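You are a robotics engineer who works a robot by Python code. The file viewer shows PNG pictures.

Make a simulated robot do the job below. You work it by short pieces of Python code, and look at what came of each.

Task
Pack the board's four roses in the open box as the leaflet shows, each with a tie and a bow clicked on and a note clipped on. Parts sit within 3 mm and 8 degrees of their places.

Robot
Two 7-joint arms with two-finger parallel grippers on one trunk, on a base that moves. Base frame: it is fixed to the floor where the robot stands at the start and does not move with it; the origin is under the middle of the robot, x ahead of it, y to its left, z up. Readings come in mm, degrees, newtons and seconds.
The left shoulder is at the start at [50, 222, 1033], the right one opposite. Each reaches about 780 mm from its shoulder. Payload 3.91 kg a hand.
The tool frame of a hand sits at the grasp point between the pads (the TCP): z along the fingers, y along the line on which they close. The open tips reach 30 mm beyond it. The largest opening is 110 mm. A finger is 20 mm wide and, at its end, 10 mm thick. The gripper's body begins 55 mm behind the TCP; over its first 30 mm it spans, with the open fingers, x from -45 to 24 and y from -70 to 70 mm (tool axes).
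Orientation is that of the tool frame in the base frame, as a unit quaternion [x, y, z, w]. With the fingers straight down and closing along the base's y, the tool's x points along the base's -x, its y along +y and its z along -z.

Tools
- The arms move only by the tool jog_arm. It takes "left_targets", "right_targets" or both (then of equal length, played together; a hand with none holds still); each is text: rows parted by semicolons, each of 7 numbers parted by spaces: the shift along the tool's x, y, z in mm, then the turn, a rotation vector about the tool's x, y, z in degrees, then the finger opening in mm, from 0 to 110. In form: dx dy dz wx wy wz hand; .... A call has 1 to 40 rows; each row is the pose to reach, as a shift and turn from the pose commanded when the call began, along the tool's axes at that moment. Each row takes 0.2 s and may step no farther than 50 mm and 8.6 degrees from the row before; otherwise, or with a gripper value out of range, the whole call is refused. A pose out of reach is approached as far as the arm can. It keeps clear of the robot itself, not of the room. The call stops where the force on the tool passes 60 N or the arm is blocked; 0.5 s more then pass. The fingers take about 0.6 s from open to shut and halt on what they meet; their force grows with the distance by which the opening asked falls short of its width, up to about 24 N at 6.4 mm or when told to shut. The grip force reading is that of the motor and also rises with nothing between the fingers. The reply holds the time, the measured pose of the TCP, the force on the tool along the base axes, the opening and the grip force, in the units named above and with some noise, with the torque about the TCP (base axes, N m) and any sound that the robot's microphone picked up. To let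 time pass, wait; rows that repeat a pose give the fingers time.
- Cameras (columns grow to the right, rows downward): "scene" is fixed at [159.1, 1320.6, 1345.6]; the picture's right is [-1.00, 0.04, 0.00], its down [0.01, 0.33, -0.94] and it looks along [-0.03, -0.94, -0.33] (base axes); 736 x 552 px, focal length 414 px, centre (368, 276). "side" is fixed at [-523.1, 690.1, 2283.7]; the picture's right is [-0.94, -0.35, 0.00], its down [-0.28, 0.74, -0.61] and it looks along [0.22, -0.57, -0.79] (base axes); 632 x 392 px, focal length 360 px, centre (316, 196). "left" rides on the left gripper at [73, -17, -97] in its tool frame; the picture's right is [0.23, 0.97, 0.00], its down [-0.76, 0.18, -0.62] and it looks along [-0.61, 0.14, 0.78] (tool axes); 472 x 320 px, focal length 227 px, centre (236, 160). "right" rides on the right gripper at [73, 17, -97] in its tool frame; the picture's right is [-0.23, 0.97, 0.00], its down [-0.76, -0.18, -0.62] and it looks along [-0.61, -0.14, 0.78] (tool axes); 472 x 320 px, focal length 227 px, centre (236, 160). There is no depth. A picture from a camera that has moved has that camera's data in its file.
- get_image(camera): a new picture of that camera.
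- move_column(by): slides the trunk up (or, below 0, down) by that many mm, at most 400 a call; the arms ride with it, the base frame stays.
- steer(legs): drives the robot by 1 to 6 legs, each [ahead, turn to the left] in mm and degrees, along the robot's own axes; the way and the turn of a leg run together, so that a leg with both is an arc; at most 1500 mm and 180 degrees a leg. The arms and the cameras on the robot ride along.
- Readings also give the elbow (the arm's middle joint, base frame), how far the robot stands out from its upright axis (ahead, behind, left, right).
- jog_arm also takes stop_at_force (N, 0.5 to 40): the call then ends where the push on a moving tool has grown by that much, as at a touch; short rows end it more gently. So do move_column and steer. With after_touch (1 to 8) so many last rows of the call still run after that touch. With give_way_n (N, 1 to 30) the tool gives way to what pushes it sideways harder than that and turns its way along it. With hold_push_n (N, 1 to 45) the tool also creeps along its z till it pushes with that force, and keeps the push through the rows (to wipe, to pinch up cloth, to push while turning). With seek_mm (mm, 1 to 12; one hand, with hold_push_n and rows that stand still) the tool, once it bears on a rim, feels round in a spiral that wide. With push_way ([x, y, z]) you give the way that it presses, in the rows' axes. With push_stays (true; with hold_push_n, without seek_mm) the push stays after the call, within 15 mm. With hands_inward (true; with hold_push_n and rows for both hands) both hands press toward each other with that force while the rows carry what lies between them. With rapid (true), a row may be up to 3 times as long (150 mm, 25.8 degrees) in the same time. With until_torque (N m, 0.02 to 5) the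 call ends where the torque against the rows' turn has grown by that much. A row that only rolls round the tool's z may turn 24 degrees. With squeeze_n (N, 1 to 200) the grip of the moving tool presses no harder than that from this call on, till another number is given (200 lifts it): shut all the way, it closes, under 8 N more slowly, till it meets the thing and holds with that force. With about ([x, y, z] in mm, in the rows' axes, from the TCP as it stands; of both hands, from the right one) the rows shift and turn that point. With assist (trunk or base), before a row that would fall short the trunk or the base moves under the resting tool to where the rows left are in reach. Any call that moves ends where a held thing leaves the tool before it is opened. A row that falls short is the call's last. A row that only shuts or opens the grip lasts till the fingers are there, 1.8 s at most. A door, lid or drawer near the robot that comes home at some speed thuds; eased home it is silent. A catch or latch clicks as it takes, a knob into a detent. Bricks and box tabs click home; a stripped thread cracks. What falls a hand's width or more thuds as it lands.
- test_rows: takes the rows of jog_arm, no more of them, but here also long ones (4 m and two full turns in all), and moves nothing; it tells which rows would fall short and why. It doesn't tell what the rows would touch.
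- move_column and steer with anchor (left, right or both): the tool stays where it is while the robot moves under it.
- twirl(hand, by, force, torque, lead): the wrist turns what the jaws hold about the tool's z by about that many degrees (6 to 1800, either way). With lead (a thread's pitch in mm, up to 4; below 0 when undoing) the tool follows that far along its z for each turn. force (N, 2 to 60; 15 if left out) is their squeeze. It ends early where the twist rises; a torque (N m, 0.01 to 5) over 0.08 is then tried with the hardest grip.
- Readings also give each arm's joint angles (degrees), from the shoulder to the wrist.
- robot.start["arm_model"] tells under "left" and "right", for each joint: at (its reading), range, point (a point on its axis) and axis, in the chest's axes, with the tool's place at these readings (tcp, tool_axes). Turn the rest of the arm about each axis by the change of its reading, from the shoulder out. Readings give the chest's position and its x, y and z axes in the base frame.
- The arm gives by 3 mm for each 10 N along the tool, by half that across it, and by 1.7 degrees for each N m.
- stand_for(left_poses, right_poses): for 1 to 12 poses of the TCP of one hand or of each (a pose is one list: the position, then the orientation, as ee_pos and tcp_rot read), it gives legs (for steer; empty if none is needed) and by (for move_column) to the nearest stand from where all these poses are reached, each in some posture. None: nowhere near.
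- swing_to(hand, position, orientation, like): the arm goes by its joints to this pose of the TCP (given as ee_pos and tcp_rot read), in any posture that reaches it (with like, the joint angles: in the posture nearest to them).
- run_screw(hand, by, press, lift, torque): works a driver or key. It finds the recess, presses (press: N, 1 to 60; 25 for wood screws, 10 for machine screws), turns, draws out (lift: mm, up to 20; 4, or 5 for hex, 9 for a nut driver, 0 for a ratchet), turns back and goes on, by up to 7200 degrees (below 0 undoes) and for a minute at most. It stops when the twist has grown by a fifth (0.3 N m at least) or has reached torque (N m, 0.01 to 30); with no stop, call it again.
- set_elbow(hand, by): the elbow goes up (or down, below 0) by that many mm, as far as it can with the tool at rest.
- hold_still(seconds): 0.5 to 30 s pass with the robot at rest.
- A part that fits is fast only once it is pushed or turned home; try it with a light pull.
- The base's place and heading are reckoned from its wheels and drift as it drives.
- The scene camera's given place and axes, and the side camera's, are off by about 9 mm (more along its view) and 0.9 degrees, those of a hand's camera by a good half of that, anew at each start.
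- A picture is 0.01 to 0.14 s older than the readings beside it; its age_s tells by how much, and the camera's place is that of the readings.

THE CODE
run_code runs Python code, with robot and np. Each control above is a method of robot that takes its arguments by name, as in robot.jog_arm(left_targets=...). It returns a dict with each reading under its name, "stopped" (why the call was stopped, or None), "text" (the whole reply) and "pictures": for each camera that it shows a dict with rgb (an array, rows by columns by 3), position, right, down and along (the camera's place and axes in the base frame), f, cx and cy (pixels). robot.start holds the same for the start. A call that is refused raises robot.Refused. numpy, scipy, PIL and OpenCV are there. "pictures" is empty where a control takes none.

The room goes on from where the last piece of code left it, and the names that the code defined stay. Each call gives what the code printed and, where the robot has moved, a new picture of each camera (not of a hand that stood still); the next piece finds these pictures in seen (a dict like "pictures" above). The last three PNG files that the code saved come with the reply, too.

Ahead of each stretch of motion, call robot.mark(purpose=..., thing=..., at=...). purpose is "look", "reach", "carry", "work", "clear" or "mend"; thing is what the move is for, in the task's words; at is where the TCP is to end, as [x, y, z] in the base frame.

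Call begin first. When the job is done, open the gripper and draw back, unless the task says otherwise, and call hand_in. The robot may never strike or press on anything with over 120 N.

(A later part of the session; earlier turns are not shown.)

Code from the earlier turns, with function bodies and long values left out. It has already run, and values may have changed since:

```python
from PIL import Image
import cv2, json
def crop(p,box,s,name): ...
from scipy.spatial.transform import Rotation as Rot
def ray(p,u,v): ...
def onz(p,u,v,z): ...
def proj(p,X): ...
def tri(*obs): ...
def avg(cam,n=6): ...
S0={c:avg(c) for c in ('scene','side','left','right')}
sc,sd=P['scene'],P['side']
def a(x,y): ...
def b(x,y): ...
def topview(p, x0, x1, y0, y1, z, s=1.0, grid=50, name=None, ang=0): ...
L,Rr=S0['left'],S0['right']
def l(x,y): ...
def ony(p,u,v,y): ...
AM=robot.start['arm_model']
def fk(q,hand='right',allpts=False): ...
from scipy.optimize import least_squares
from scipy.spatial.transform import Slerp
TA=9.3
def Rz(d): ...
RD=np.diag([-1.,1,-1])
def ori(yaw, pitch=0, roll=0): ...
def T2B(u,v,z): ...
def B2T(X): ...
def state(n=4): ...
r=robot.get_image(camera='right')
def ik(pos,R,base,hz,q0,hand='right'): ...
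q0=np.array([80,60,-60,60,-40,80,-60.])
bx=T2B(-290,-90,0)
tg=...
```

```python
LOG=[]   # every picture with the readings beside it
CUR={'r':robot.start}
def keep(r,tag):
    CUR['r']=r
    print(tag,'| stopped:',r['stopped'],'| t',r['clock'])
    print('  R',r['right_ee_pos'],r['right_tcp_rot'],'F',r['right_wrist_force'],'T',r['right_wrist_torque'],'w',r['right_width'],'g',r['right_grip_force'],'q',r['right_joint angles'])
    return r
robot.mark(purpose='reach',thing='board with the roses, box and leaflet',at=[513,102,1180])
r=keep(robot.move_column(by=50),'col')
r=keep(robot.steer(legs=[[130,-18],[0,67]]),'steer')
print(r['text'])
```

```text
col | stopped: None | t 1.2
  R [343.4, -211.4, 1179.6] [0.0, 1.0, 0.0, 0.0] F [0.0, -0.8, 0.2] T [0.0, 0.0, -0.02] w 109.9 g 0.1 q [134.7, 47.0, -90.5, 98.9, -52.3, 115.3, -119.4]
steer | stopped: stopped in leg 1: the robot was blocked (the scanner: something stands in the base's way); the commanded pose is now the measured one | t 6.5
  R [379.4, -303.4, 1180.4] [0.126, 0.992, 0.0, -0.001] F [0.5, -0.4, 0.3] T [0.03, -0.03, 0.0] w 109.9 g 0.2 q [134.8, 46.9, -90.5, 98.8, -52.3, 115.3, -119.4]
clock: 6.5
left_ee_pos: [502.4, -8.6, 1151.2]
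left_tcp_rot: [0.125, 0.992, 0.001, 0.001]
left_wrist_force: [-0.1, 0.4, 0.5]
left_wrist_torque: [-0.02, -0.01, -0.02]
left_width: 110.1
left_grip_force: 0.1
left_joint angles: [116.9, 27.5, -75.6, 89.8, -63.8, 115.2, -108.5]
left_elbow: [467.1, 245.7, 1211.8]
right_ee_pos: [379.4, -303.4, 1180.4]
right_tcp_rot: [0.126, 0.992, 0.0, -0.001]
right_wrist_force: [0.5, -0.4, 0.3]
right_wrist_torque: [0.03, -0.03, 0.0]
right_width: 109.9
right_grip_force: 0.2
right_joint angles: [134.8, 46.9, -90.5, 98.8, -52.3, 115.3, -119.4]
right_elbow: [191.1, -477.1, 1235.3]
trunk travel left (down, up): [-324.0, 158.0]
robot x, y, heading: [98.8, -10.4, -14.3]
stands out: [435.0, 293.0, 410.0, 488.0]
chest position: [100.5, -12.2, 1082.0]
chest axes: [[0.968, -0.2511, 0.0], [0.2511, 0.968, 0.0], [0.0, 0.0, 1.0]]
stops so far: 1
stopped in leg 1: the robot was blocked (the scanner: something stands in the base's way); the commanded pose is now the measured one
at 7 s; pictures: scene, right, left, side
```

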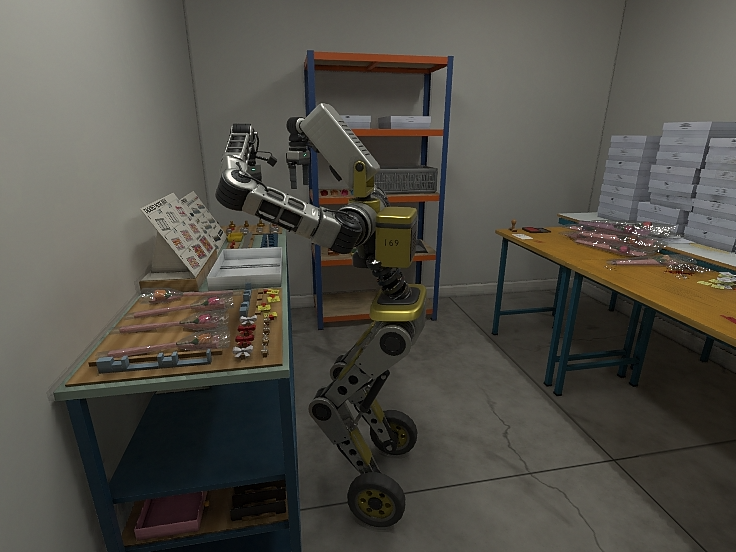

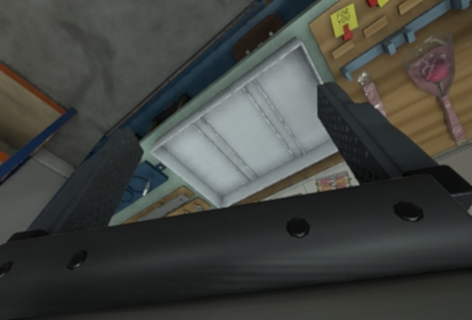

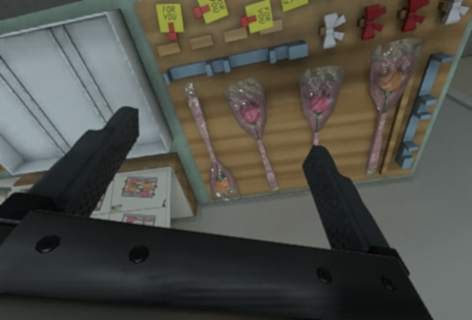

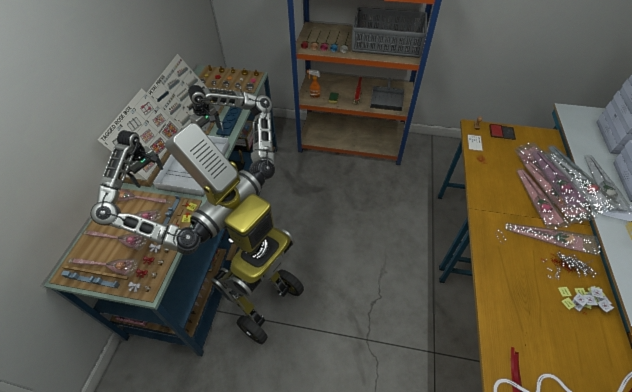

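```python
def snap(cam,tag,n=6):
    q=avg(cam,n); q['tag']=tag; q['cam']=cam; q['r']={k:v for k,v in CUR['r'].items() if k not in('pictures','text')}
    LOG.append(q); return q
for c in ('left','right'):
    S0[c].update(tag='start',cam=c,r={k:v for k,v in robot.start.items() if k not in('pictures','text','arm_model')}); LOG.append(S0[c])
L1=snap('left','s1'); R1=snap('right','s1')
crop(L1,(0,0,472,260),3,'a.png'); crop(R1,(100,0,472,220),3.5,'b.png')
s=avg('scene'); crop(s,(80,335,240,385),9,'c.png')
print(L1['position'],R1['position'])
```

```text
[ 427.8   -6.6 1248.2] [ 311.7 -269.3 1278.7]
at 7 s; pictures: a.png, b.png, c.png
```

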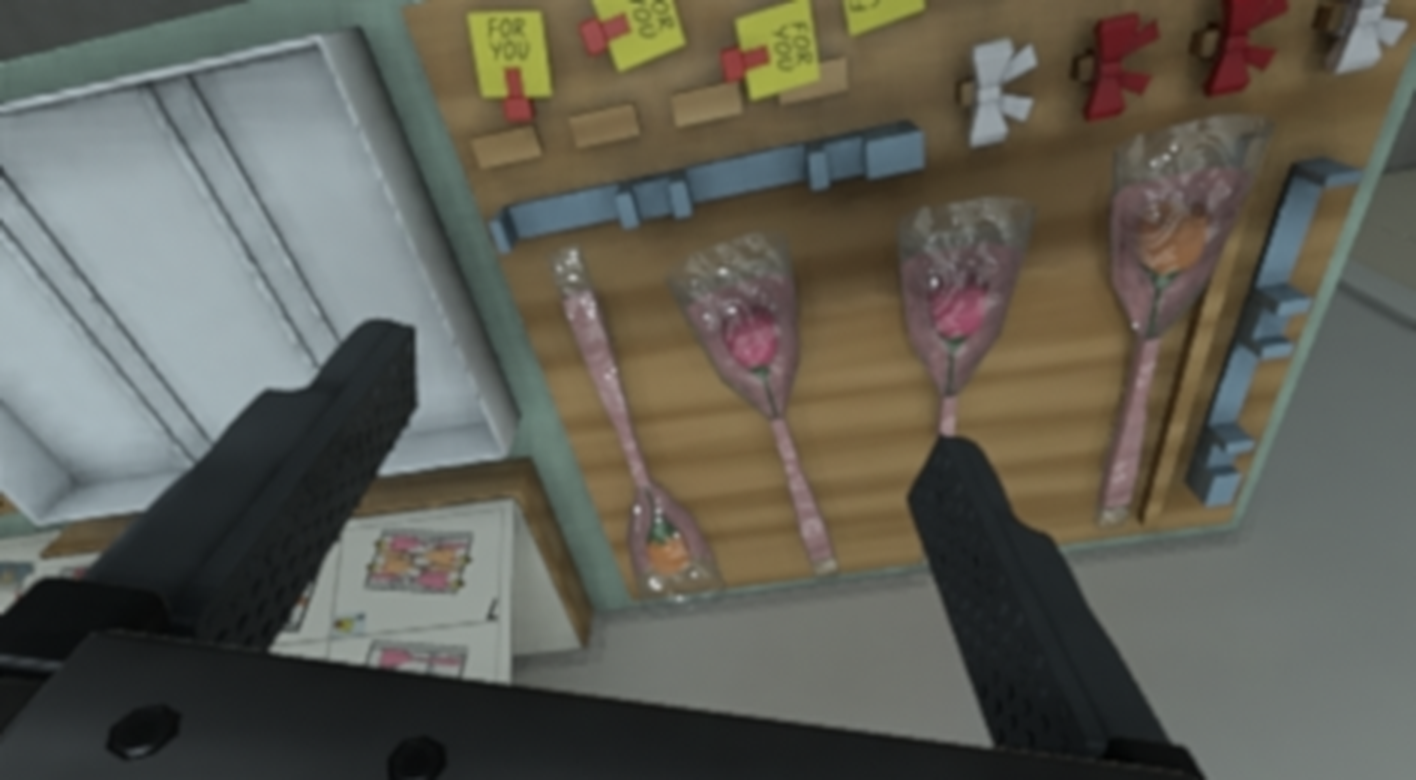

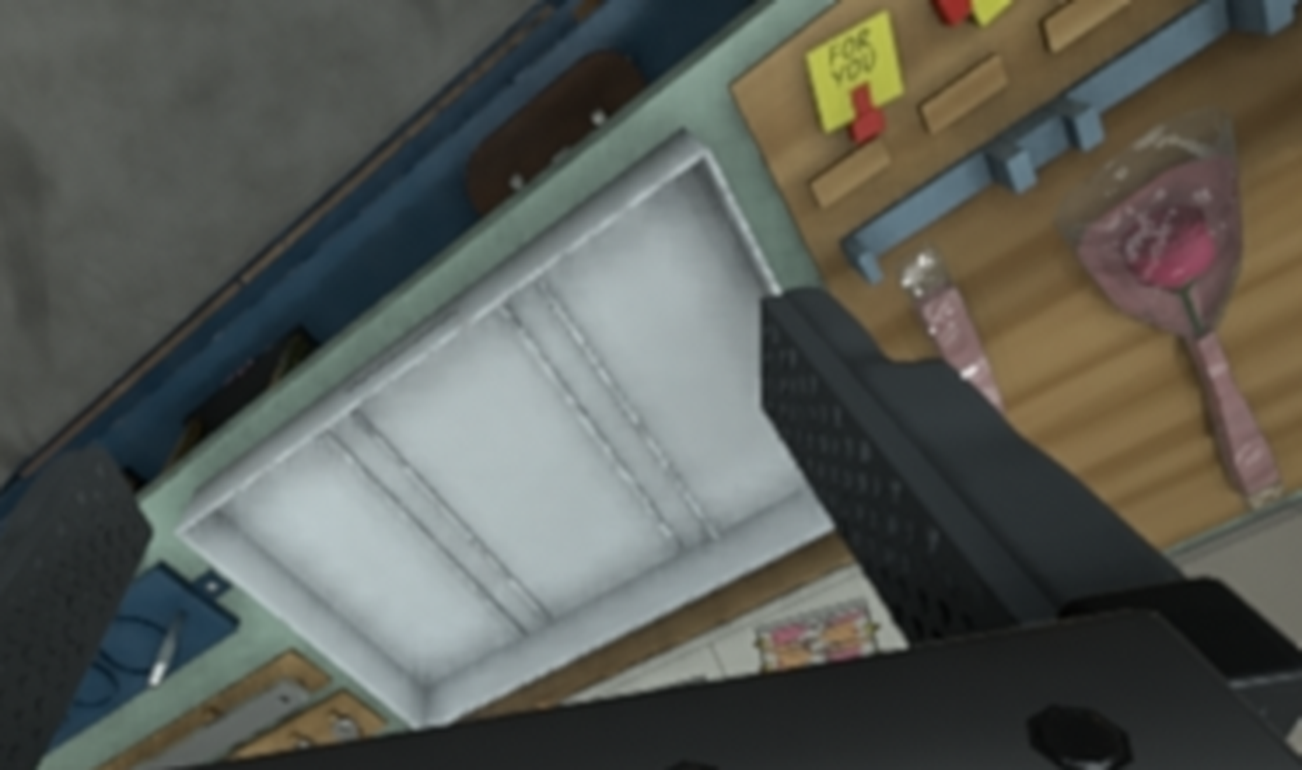

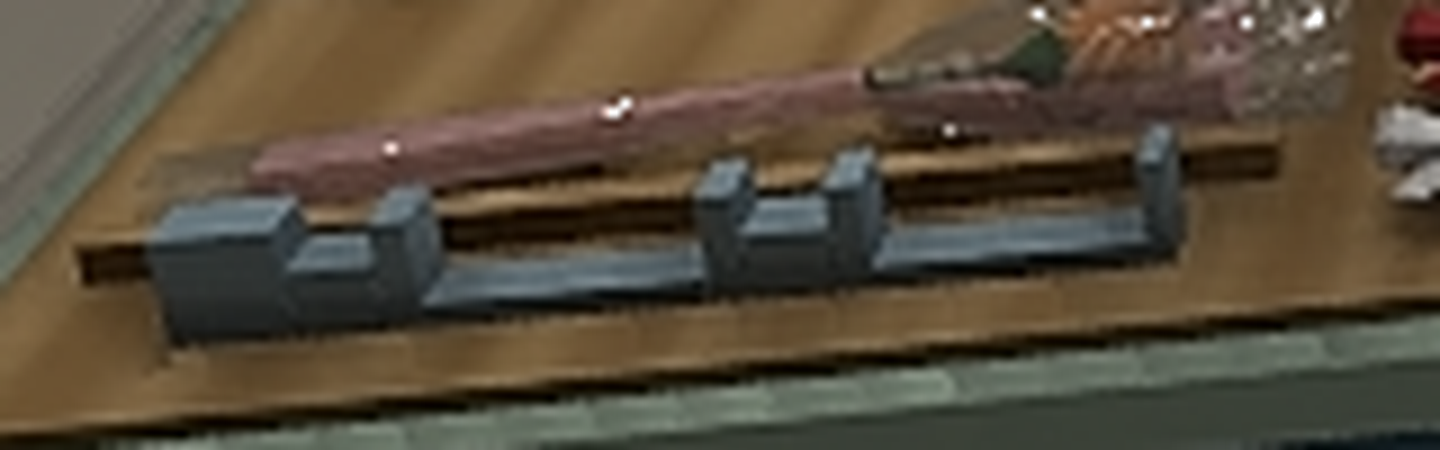

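```python
robot.mark(purpose='reach',thing='board with the roses, box and leaflet',at=[485,110,1180])
r=keep(robot.steer(legs=[[0,63]]),'turn')
print(r['text'])
```

```text
turn | stopped: None | t 9.8
  R [481.4, 117.4, 1179.2] [-0.426, 0.905, 0.0, 0.0] F [0.7, 0.3, 0.1] T [0.01, 0.03, 0.0] w 109.9 g 0.1 q [134.7, 46.8, -90.4, 98.8, -52.3, 115.3, -119.4]
clock: 9.8
left_ee_pos: [267.5, 354.2, 1150.2]
left_tcp_rot: [-0.427, 0.904, 0.0, 0.0]
left_wrist_force: [-0.1, -0.5, -0.3]
left_wrist_torque: [0.03, -0.01, 0.0]
left_width: 110.1
left_grip_force: 0.1
left_joint angles: [116.9, 27.5, -75.5, 89.8, -63.8, 115.2, -108.5]
left_elbow: [22.9, 429.0, 1211.6]
right_ee_pos: [481.4, 117.4, 1179.2]
right_tcp_rot: [-0.426, 0.905, 0.0, 0.0]
right_wrist_force: [0.7, 0.3, 0.1]
right_wrist_torque: [0.01, 0.03, 0.0]
right_width: 109.9
right_grip_force: 0.1
right_joint angles: [134.7, 46.8, -90.4, 98.8, -52.3, 115.3, -119.4]
right_elbow: [557.7, -126.3, 1233.9]
trunk travel left (down, up): [-324.0, 158.0]
robot x, y, heading: [97.6, -14.0, 50.6]
stands out: [435.0, 293.0, 410.0, 488.0]
chest position: [100.6, -12.3, 1082.0]
chest axes: [[0.6379, 0.7701, 0.0], [-0.7701, 0.6379, 0.0002], [0.0001, -0.0001, 1.0]]
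stops so far: 1
at 10 s; pictures: scene, right, left, side
```

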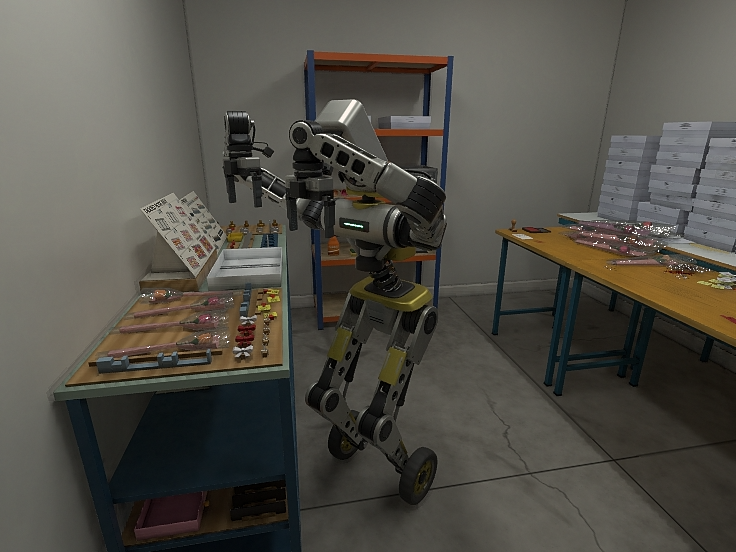

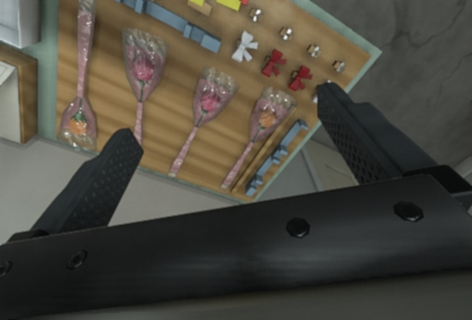

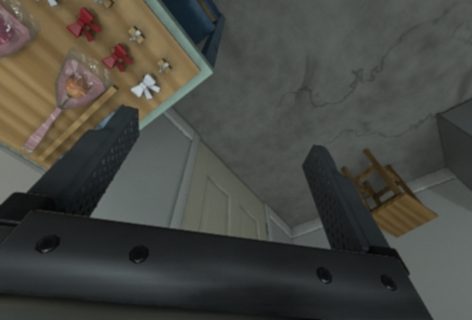

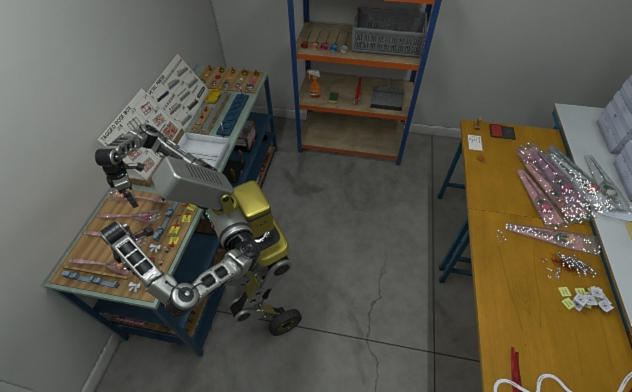

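```python
R2=snap('right','s2'); L2=snap('left','s2')
BL,e=tri((L1,513/3,500/3),(sc,130+590/9,180+878/9),(R1,100+857/3.5,563/3.5)); print('BL',BL,e)
TL,e=tri((sc,130+88/9,180+250/9),(sd,90+60/8,50+715/8)); print('TL',TL,e)
TR,e=tri((sc,130+388/9,180+113/9),(sd,90+413/8,50+303/8)); print('TR',TR,e)
BR,e=tri((sd,182.3,128.1),(sc,215.3,248.3)); print('BR',BR,e)
print(B2T(BL),B2T(TL),B2T(TR),B2T(BR))
def pose_of(r,h='right'): return np.array(r[h+'_ee_pos'],float),Rot.from_quat(r[h+'_tcp_rot']).as_matrix()
# nominal mount
ms=[];
for q in LOG:
    if q['cam']=='right':
        p,R=pose_of(q['r']); ms.append((R.T@(q['position']-p),R.T@np.array([q['right'],q['down'],q['along']]).T)); print(ms[-1][0],ms[-1][1].T.ravel())
MP=np.array([73.,17,-97]); MR=Rot.from_matrix(np.mean([m[1] for m in ms],0)).as_matrix()
def cam_at(p,R):
    C=R@MR; return dict(position=p+R@MP,right=C[:,0],down=C[:,1],along=C[:,2],f=227.1,cx=236.,cy=160.)
def simview(p,R,name):
    c=cam_at(p,R); im=R2['rgb'].copy()
    g=lambda a,b: TL+(TR-TL)*a+(BL-TL)*b
    for a in (0,1/3,2/3,1):
        uv=proj(c,[g(a,0.1),g(a,1)]).astype(int); cv2.line(im,tuple(map(int,uv[0])),tuple(map(int,uv[1])),(0,255,0),1)
    for b in (0,.1,.4,.7,1):
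        uv=proj(c,[g(0,b),g(1,b)]).astype(int); cv2.line(im,tuple(map(int,uv[0])),tuple(map(int,uv[1])),(0,255,0),1)
    return im
n=np.cross(TR-TL,TL-BL); n/=np.linalg.norm(n); n*=-np.sign(n[0]); print('n',n)
ctr=(TR+BL)/2
ims=[]
for d,up,pit,yw in [(260,30,35,TA+10),(260,60,40,TA+10),(200,0,35,TA+10),(230,0,45,TA+10)]:
    R=ori(yw,pit); cp=ctr+n*d+up*(TL-BL)/np.linalg.norm(TL-BL); p=cp-R@MP
    print(p,'tip gap',(p+R@[0,0,30]-ctr)@n, ik(p,R,(100,-12,50.4),1082,q0))
    ims.append(simview(p,R,''))
Image.fromarray(np.vstack([np.hstack(ims[:2]),np.hstack(ims[2:])])).save('a.png')
crop(R2,(0,0,400,220),3.5,'b.png'); crop(L2,(0,0,240,180),5,'c.png')
```

```text
BL [ 771.32 -183.36  820.04] [15.7, 11.3, 6.9]
TL [ 891.64 -122.64 1096.44] [2.9, 2.9]
TR [ 948.08 -533.4  1093.29] [7.0, 7.0]
BR [ 804.02 -563.3   828.94] [3.2, 3.2]
[ 328.54 -305.6   820.04] [ 457.1  -265.12 1096.44] [ 446.42 -679.61 1093.29] [ 299.42 -685.83  828.94]
[ 72.1  16.4 -98. ] [-0.23  0.97  0.   -0.76 -0.18 -0.62 -0.61 -0.14  0.78]
[ 74.27  16.07 -98.16] [-0.23  0.97 -0.   -0.76 -0.18 -0.62 -0.61 -0.14  0.78]
[ 74.17  16.26 -99.7 ] [-0.23  0.97 -0.   -0.76 -0.18 -0.62 -0.61 -0.14  0.78]
n [-0.9  -0.13  0.42]
[ 752.26 -363.31 1055.03] tip gap 112.82330006348619 (array([  79.07,  133.26,  -66.02,   96.85,  -90.01,   68.92, -169.  ]), np.float64(55.48770417140341))
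[ 766.68 -356.45 1092.2 ] tip gap 113.39417546004556 (array([  79.06,  131.19,  -60.55,   94.34,  -90.  ,   69.26, -169.  ]), np.float64(54.361130466517466))
[ 794.46 -361.63 1002.92] tip gap 52.82330006348609 (array([  71.45,  129.14,  -74.7 ,   92.13,  -90.  ,   53.52, -169.  ]), np.float64(55.01332421033762))
[ 772.   -363.85 1036.11] tip gap 85.0578447807502 (array([  75.18,  136.74,  -74.37,   99.18,  -90.  ,   47.28, -169.  ]), np.float64(51.78449093254226))
at 10 s; pictures: a.png, b.png, c.png
```

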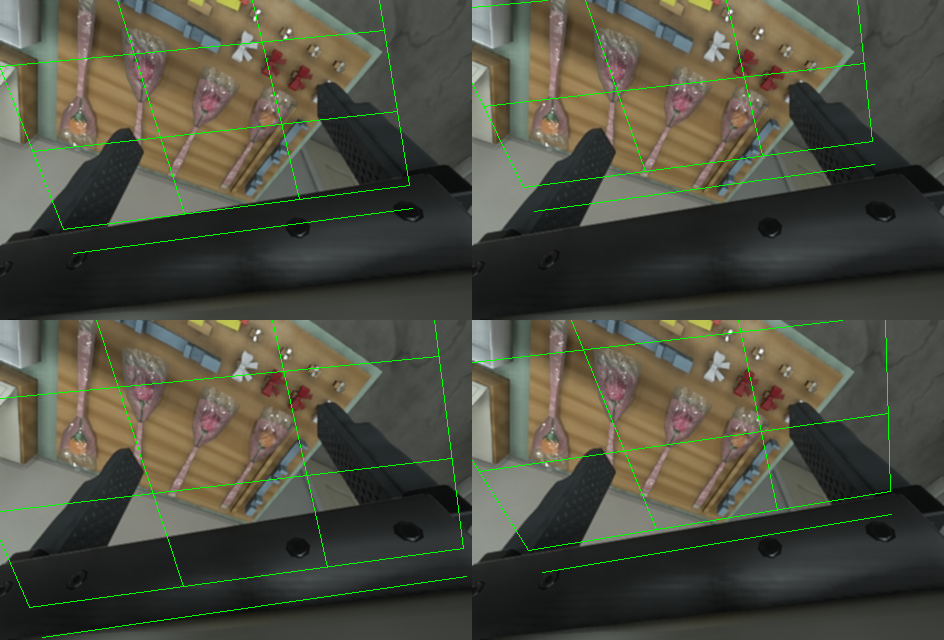

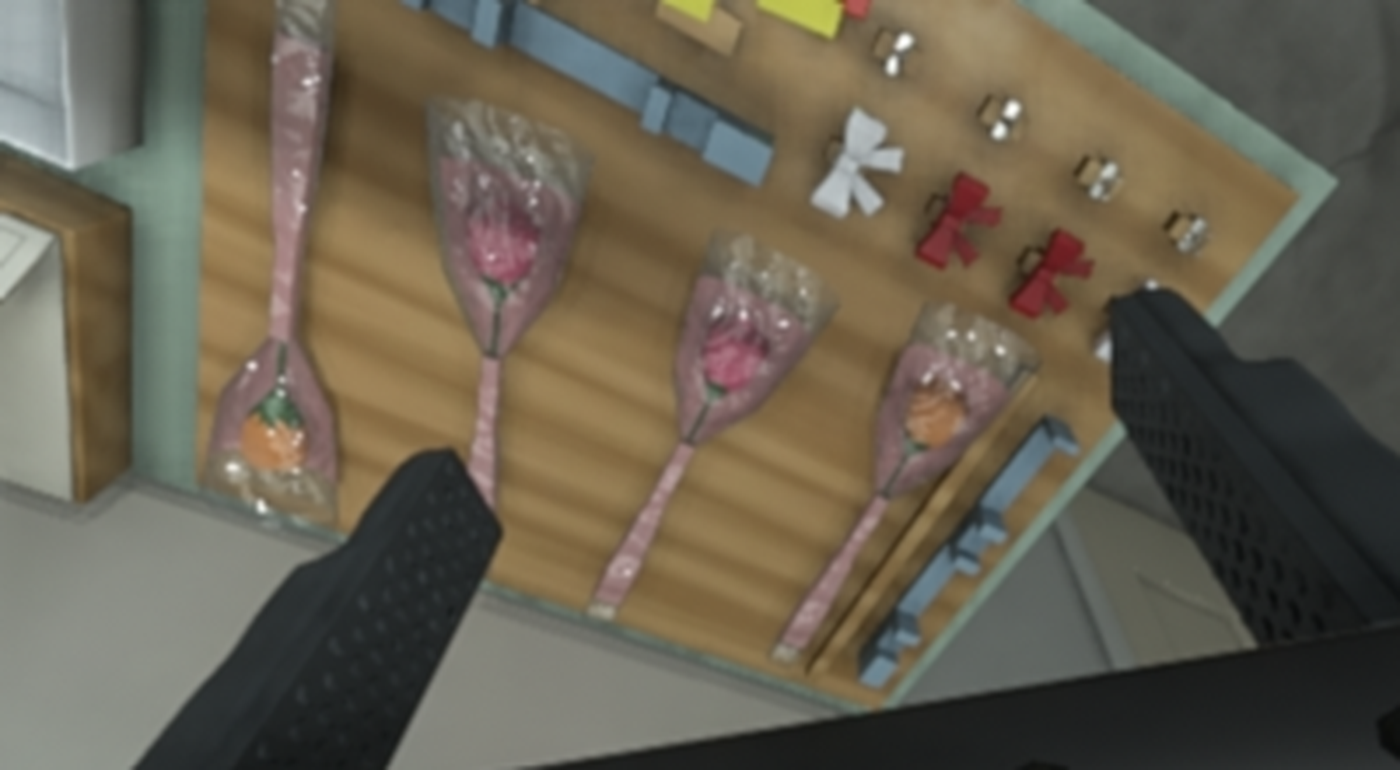

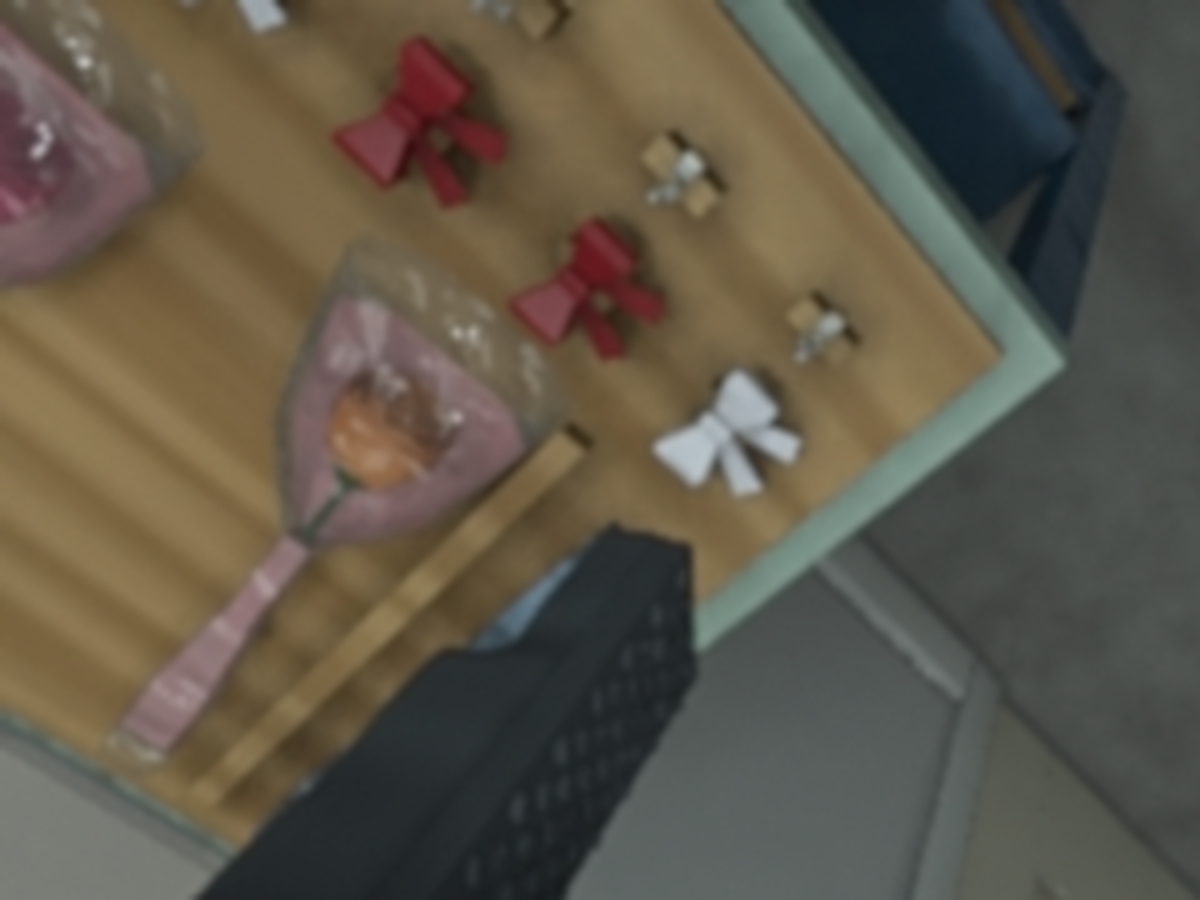

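```python
BL=TL+(BR-TR)
n=np.cross(TR-TL,TL-BL); n/=np.linalg.norm(n); n*=-np.sign(n[0]); ctr=(TR+BL)/2
mask=np.zeros((320,472),np.uint8)
cv2.fillPoly(mask,[np.array([(0,238),(20,230),(45,198),(85,160),(112,130),(130,127),(144,152),(110,224),(360,181),(317,115),(317,85),(332,81),(356,102),(372,103),(440,166),(472,180),(472,320),(0,320)])],1)
g=lambda a,b: TL+(TR-TL)*np.asarray(a)[...,None]+(BL-TL)*np.asarray(b)[...,None]
A_,B_=np.meshgrid(np.linspace(.05,.95,5),np.linspace(.05,.95,5))
PA=np.array([(j+A_.ravel())/3 for i in range(3) for j in range(3)]); PB=np.array([.1+.3*(i+B_.ravel()) for i in range(3) for j in range(3)])
PP=g(PA,PB); ea=(TR-TL)/np.linalg.norm(TR-TL); eb=(BL-TL)/np.linalg.norm(BL-TL)
def qual(p,R):
    c=cam_at(p,R); uv=proj(c,PP); du=proj(c,PP+ea)-uv; dv=proj(c,PP+eb)-uv
    s=np.sqrt(np.abs(du[...,0]*dv[...,1]-du[...,1]*dv[...,0]))
    ok=(uv[...,0]>0)&(uv[...,0]<471)&(uv[...,1]>0)&(uv[...,1]<319)
    ok&=mask[np.clip(uv[...,1],0,319).astype(int),np.clip(uv[...,0],0,471).astype(int)]==0
    return s*ok
rng=np.random.default_rng(0); C=[]
hp=np.array([[x,y,30] for x in(-10,10) for y in(-65,65)]+[[x,y,-55] for x in(-45,24) for y in(-70,70)])
for i in range(30000):
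    yw,pit,ro=rng.uniform(-35,5),rng.uniform(15,65),rng.uniform(-25,25)
    R=ori(yw,pit,ro); cp=ctr+n*rng.uniform(160,300)+ea*rng.uniform(-200,120)+eb*rng.uniform(-130,130); p=cp-R@MP
    pts=p+hp@R.T
    if ((pts-ctr)@n).min()<35 or pts[:,2].min()<865: continue
    C.append((p,R,qual(p,R),(yw,pit,ro)))
Q=np.array([c[2] for c in C]); print(len(C))
sc1=(Q**1.0).mean((1,2)); 
qn=np.array([80,100,-80,80,-85,70,-150.])
def feas(i): 
    q,e=ik(C[i][0],C[i][1],(100,-12,50.4),1082,qn); return e<1,q
good=[]
for i in np.argsort(-sc1)[:400]:
    ok,q=feas(i)
    if ok: good.append((i,q))
    if len(good)>=60: break
print(len(good))
for i,q in good[:5]: print(C[i][0],np.round(C[i][3]),np.round(q),'\n',Q[i].mean(1).reshape(3,3),(Q[i]>0).mean())
best=sorted([(-np.maximum(Q[i],Q[j]).mean(),i,j) for i,_ in good for j,_ in good if i<j])[:3]
for s,i,j in best: print(s,C[i][0],np.round(C[i][3]),C[j][0],np.round(C[j][3]),'\n',np.maximum(Q[i],Q[j]).mean(1).reshape(3,3))
ims=[simview(C[k][0],C[k][1],'') for k in (good[0][0],good[1][0],best[0][1],best[0][2])]
Image.fromarray(np.vstack([np.hstack(ims[:2]),np.hstack(ims[2:])])).save('a.png')
```

```text
25230
60
[ 763.45 -285.15 1024.54] [-13.  49.   5.] [  88.  131.  -76.  112. -116.   62. -132.] 
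 [[0.93 0.81 0.38]
 [0.99 1.01 0.53]
 [0.   0.5  0.72]] 0.6755555555555556
[ 740.69 -331.81 1035.22] [-6. 46.  5.] [  88.  138.  -73.  107. -100.   61. -154.] 
 [[0.66 0.82 0.55]
 [0.91 0.99 0.6 ]
 [0.   0.44 0.83]] 0.6933333333333334
[ 758.76 -300.64 1057.29] [-4. 35. -0.] [  80.  126.  -62.   99.  -98.   77. -151.] 
 [[0.79 0.85 0.41]
 [0.96 0.94 0.55]
 [0.05 0.47 0.75]] 0.6977777777777778
[ 744.5  -329.71 1065.46] [-4. 33. 13.] [  86.  129.  -63.   90.  -84.   79. -167.] 
 [[0.69 0.78 0.34]
 [0.91 0.91 0.52]
 [0.13 0.65 0.83]] 0.7066666666666667
[ 753.44 -296.91 1006.79] [-29.  57.  24.] [ 102.  140.  -88.  118. -127.   51. -128.] 
 [[0.81 0.76 0.45]
 [0.8  1.02 0.45]
 [0.   0.76 0.7 ]] 0.6666666666666666
-0.8825724523422448 [ 762.32 -336.86 1020.21] [-9. 50. 13.] [ 701.98 -290.61  971.42] [-12.  62.  -2.] 
 [[0.85 0.87 0.58]
 [1.32 1.14 0.79]
 [0.45 0.98 0.97]]
-0.8694888726077861 [ 662.2  -333.31 1025.39] [  4.  47. -13.] [ 762.32 -336.86 1020.21] [-9. 50. 13.] 
 [[0.77 0.87 0.62]
 [1.24 1.14 0.82]
 [0.55 0.86 0.96]]
-0.864967985927898 [ 702.99 -309.64 1000.32] [-8. 50.  5.] [ 762.32 -336.86 1020.21] [-9. 50. 13.] 
 [[0.85 0.85 0.51]
 [1.3  1.14 0.79]
 [0.39 0.96 1.  ]]
at 10 s; pictures: a.png
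```

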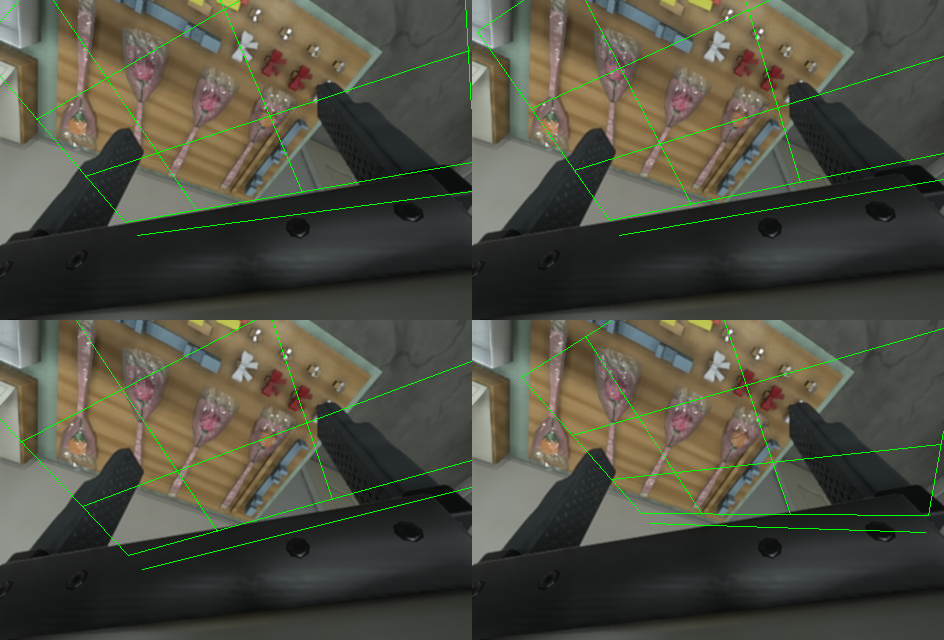

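```python
def meas(n=6,cam='right'):
    ps=[robot.get_image(camera=cam)['pictures'][cam] for i in range(n)]
    Cm=Rot.from_matrix([np.array([p['right'],p['down'],p['along']]).T for p in ps]).mean().as_matrix()
    R=Cm@MR.T; p=np.mean([p['position'] for p in ps],0)-R@MP
    return p,R
def plan(p0,R0,w0,wps,vmax=45,amax=14,rad=60,wmax=8.0,hold=0):
    """wps: (pos,R,opening); corners are rounded; trapezoid speed; returns poses per 0.2 s row"""
    Ps=[np.array(p0,float)]+[np.array(w[0],float) for w in wps]; Rs=[R0]+[w[1] for w in wps]; Ws=[w0]+[w[2] for w in wps]
    N=len(Ps)-1; Ls=[np.linalg.norm(Ps[i+1]-Ps[i]) for i in range(N)]
    An=[np.degrees(Rot.from_matrix(Rs[i].T@Rs[i+1]).magnitude()) for i in range(N)]
    D=np.array([max(Ls[i],An[i]*vmax/wmax,1e-3) for i in range(N)]); S=np.r_[0,np.cumsum(D)]
    sl=Slerp(S,Rot.from_matrix(np.array(Rs)))
    lin=lambda s: np.array([np.interp(s,S,[p[k] for p in Ps]) for k in range(3)])
    rr=[0]+[min(rad,0.45*D[i-1],0.45*D[i]) for i in range(1,N)]+[0]
    def pos(s):
        for i in range(1,N):
            if abs(s-S[i])<rr[i]:
                t=(s-S[i]+rr[i])/(2*rr[i]); return (1-t)**2*lin(S[i]-rr[i])+2*t*(1-t)*Ps[i]+t*t*lin(S[i]+rr[i])
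        return lin(s)
    n=1
    while True:
        v=np.array([min(vmax,amax*(k+.6),amax*(n-k-.4)) for k in range(n)])
        if v.sum()>=S[-1]: break
        n+=1
    ss=np.minimum(np.cumsum(v)*S[-1]/v.sum(),S[-1])
    out=[(pos(s),sl(s).as_matrix(),float(np.interp(s,S,Ws))) for s in ss]
    return out+[out[-1]]*hold
def rows(p0,R0,poses):
    return '; '.join('%.2f %.2f %.2f %.3f %.3f %.3f %.1f'%(*(R0.T@(p-p0)),*np.degrees(Rot.from_matrix(R0.T@R).as_rotvec()),w) for p,R,w in poses)
OPEN={'w':110.}
def go(wps,tag='',test=False,vmax=45,amax=14,rad=60,hold=0,start=None,**kw):
    p0,R0=start if start is not None else meas()
    ps=plan(p0,R0,OPEN['w'],wps,vmax,amax,rad,hold=hold); t=rows(p0,R0,ps)
    if test:
        r=robot.test_rows(right_targets=t); print(len(ps),'rows:',r['text']); return r
    r=robot.jog_arm(right_targets=t,**kw); OPEN['w']=ps[-1][2]
    keep(r,tag)
    ex=[l for l in r['text'].split('\n') if not any(l.startswith(k) for k in('clock','left_','right_ee','right_tcp','right_wrist_force:','right_wrist_torque:','right_width','right_grip','right_joint','right_elbow','trunk travel','robot x','stands out','chest'))]
    if ex: print('  ',ex)
    return r
W=[((670,-60,1140),ori(22,15),110),((759,-301,1057),ori(-4,35),110)]
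t=go(W,test=True,rad=150)
print(t.keys())
```

```text
15 rows: right hand would fall short: row 7, 8, 9, 10, 11, 12, 13, 14, 15 (row 7: joint 1, 6 at its end (1 is at the shoulder); short by 32.0 mm and 4.0 degrees; another posture of the arm reaches the last pose; with assist the robot looks for a place from which the rows are in reach)
dict_keys(['stopped', 'text', 'right hand would fall short', 'pictures'])
at 10 s; pictures: scene, side
```

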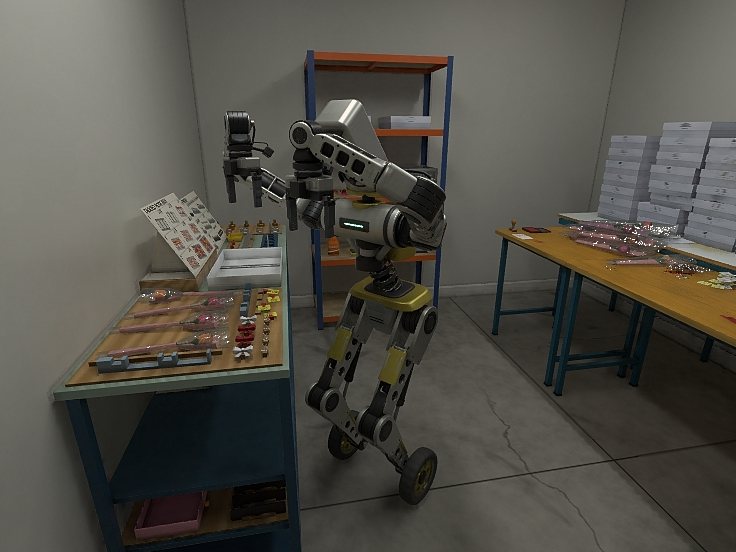

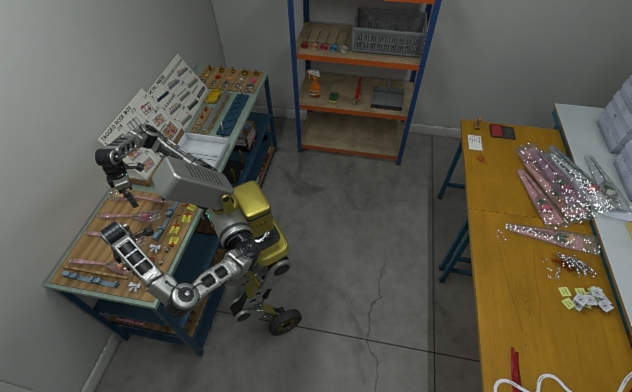

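```python
for mid,o in [((640,20,1020),ori(25,15)),((640,20,960),ori(25,15)),((600,60,1000),ori(35,10)),((720,-40,1050),ori(22,30))]:
    W=[(mid,o,110),((759,-301,1057),ori(-4,35),110)]
    t=go(W,test=True,rad=150)
```

```text
17 rows: every row is in reach
18 rows: every row is in reach
17 rows: every row is in reach
16 rows: every row is in reach
at 10 s; pictures: scene, side
```

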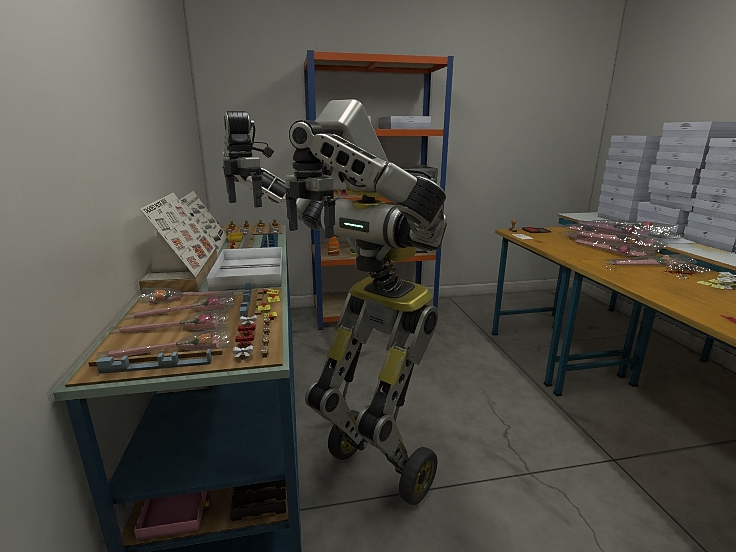

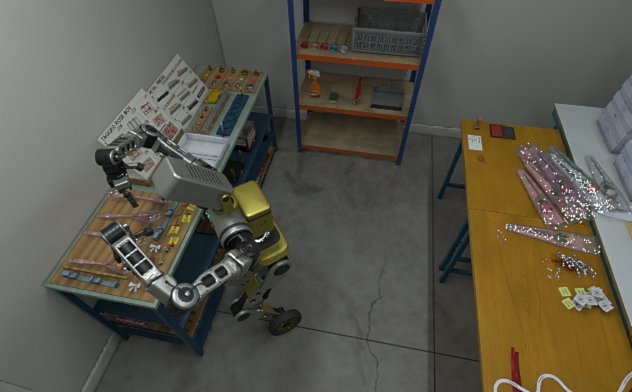

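```python
robot.mark(purpose='look',thing='leaflet',at=[759,-301,1057])
W=[((700,-20,1040),ori(22,25),110),((759,-301,1057),ori(-4,35),110)]
t=robot.test_rows(right_targets=rows(*meas(),plan(*meas(),110,W,rad=150))); print(t['text'])
if 'every row' in t['text']:
    r=go(W,'look1',rad=150); print(r['right_elbow'])
    K1=snap('right','leaf1',12)
def leafview(p,s=3,a0=-20,a1=440,b0=-20,b1=320):
    A,B=np.meshgrid(a0+(np.arange(int((a1-a0)*s))+.5)/s,b0+(np.arange(int((b1-b0)*s))+.5)/s)
    uv=proj(p,TL+A[...,None]*ea+B[...,None]*eb).astype(np.float32)
    return cv2.remap(p['rgb'],uv[...,0]-.5,uv[...,1]-.5,cv2.INTER_LANCZOS4)
Image.fromarray(leafview(K1)).save('a.png')
```

```text
every row is in reach
look1 | stopped: None | t 13.4
  R [757.7, -299.8, 1056.4] [0.033, 0.953, -0.009, 0.3] F [0.4, -0.6, 0.1] T [-0.01, 0.0, 0.0] w 109.9 g 0.1 q [116.3, 118.5, -75.6, 99.2, -115.2, 97.4, -156.5]
   ["right joints allow a turn about the tool's z of: [340.0, -20.0]", 'stops so far: 1']
[437.5, -374.4, 1034.6]
at 13 s; pictures: scene, right, side, a.png
```

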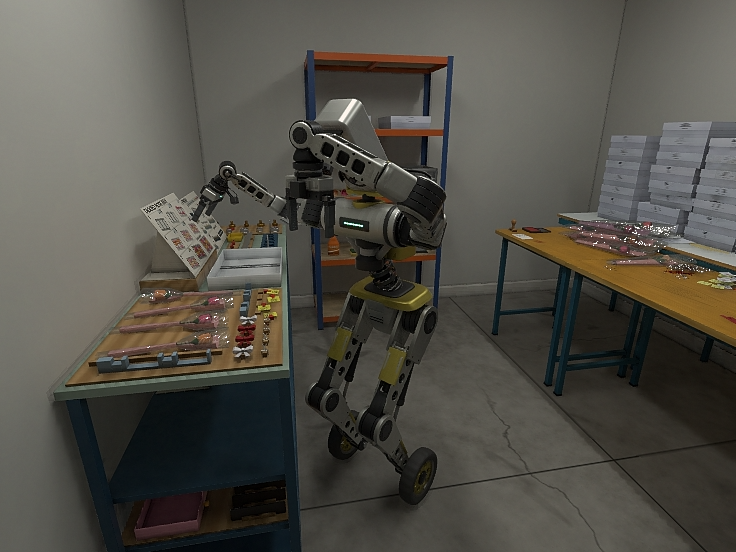

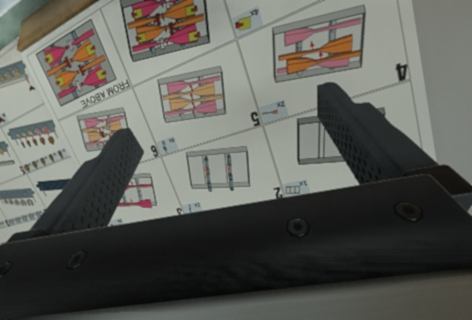

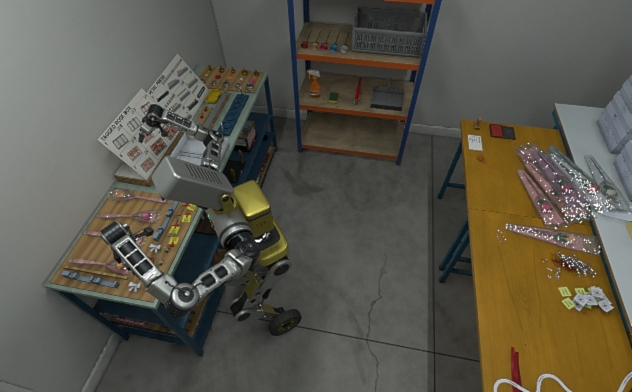

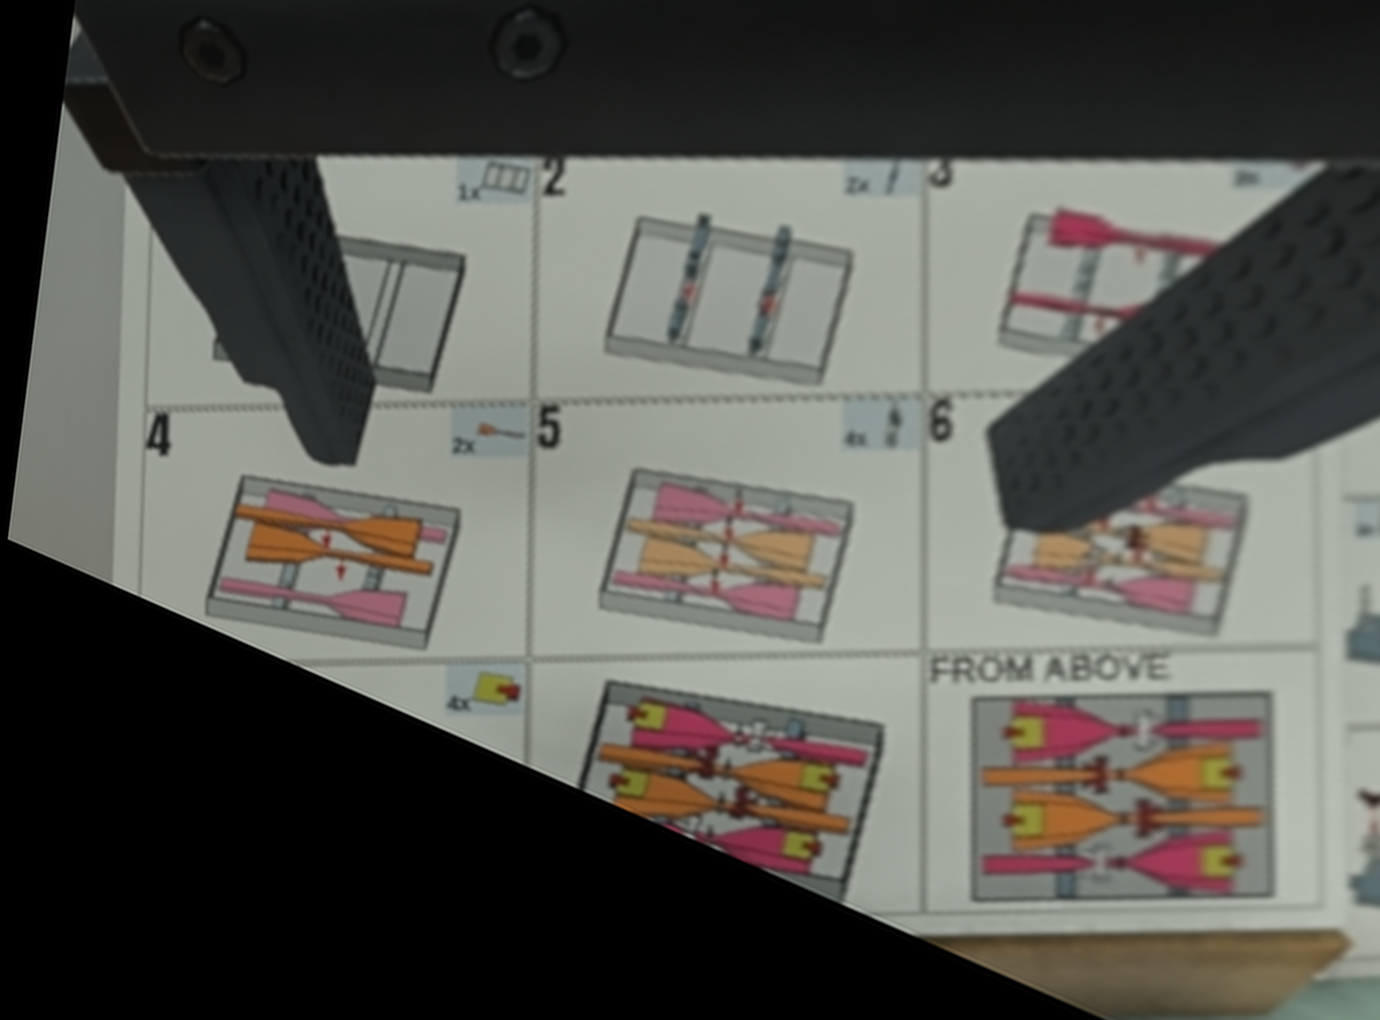

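```python
Image.fromarray(leafview(K1,10,285,425,190,295)).save('a.png')
Image.fromarray(leafview(K1,10,155,295,190,295)).save('b.png')
Image.fromarray(leafview(K1,7,150,290,25,200)).save('c.png')
```

```text
at 13 s; pictures: a.png, b.png, c.png
```

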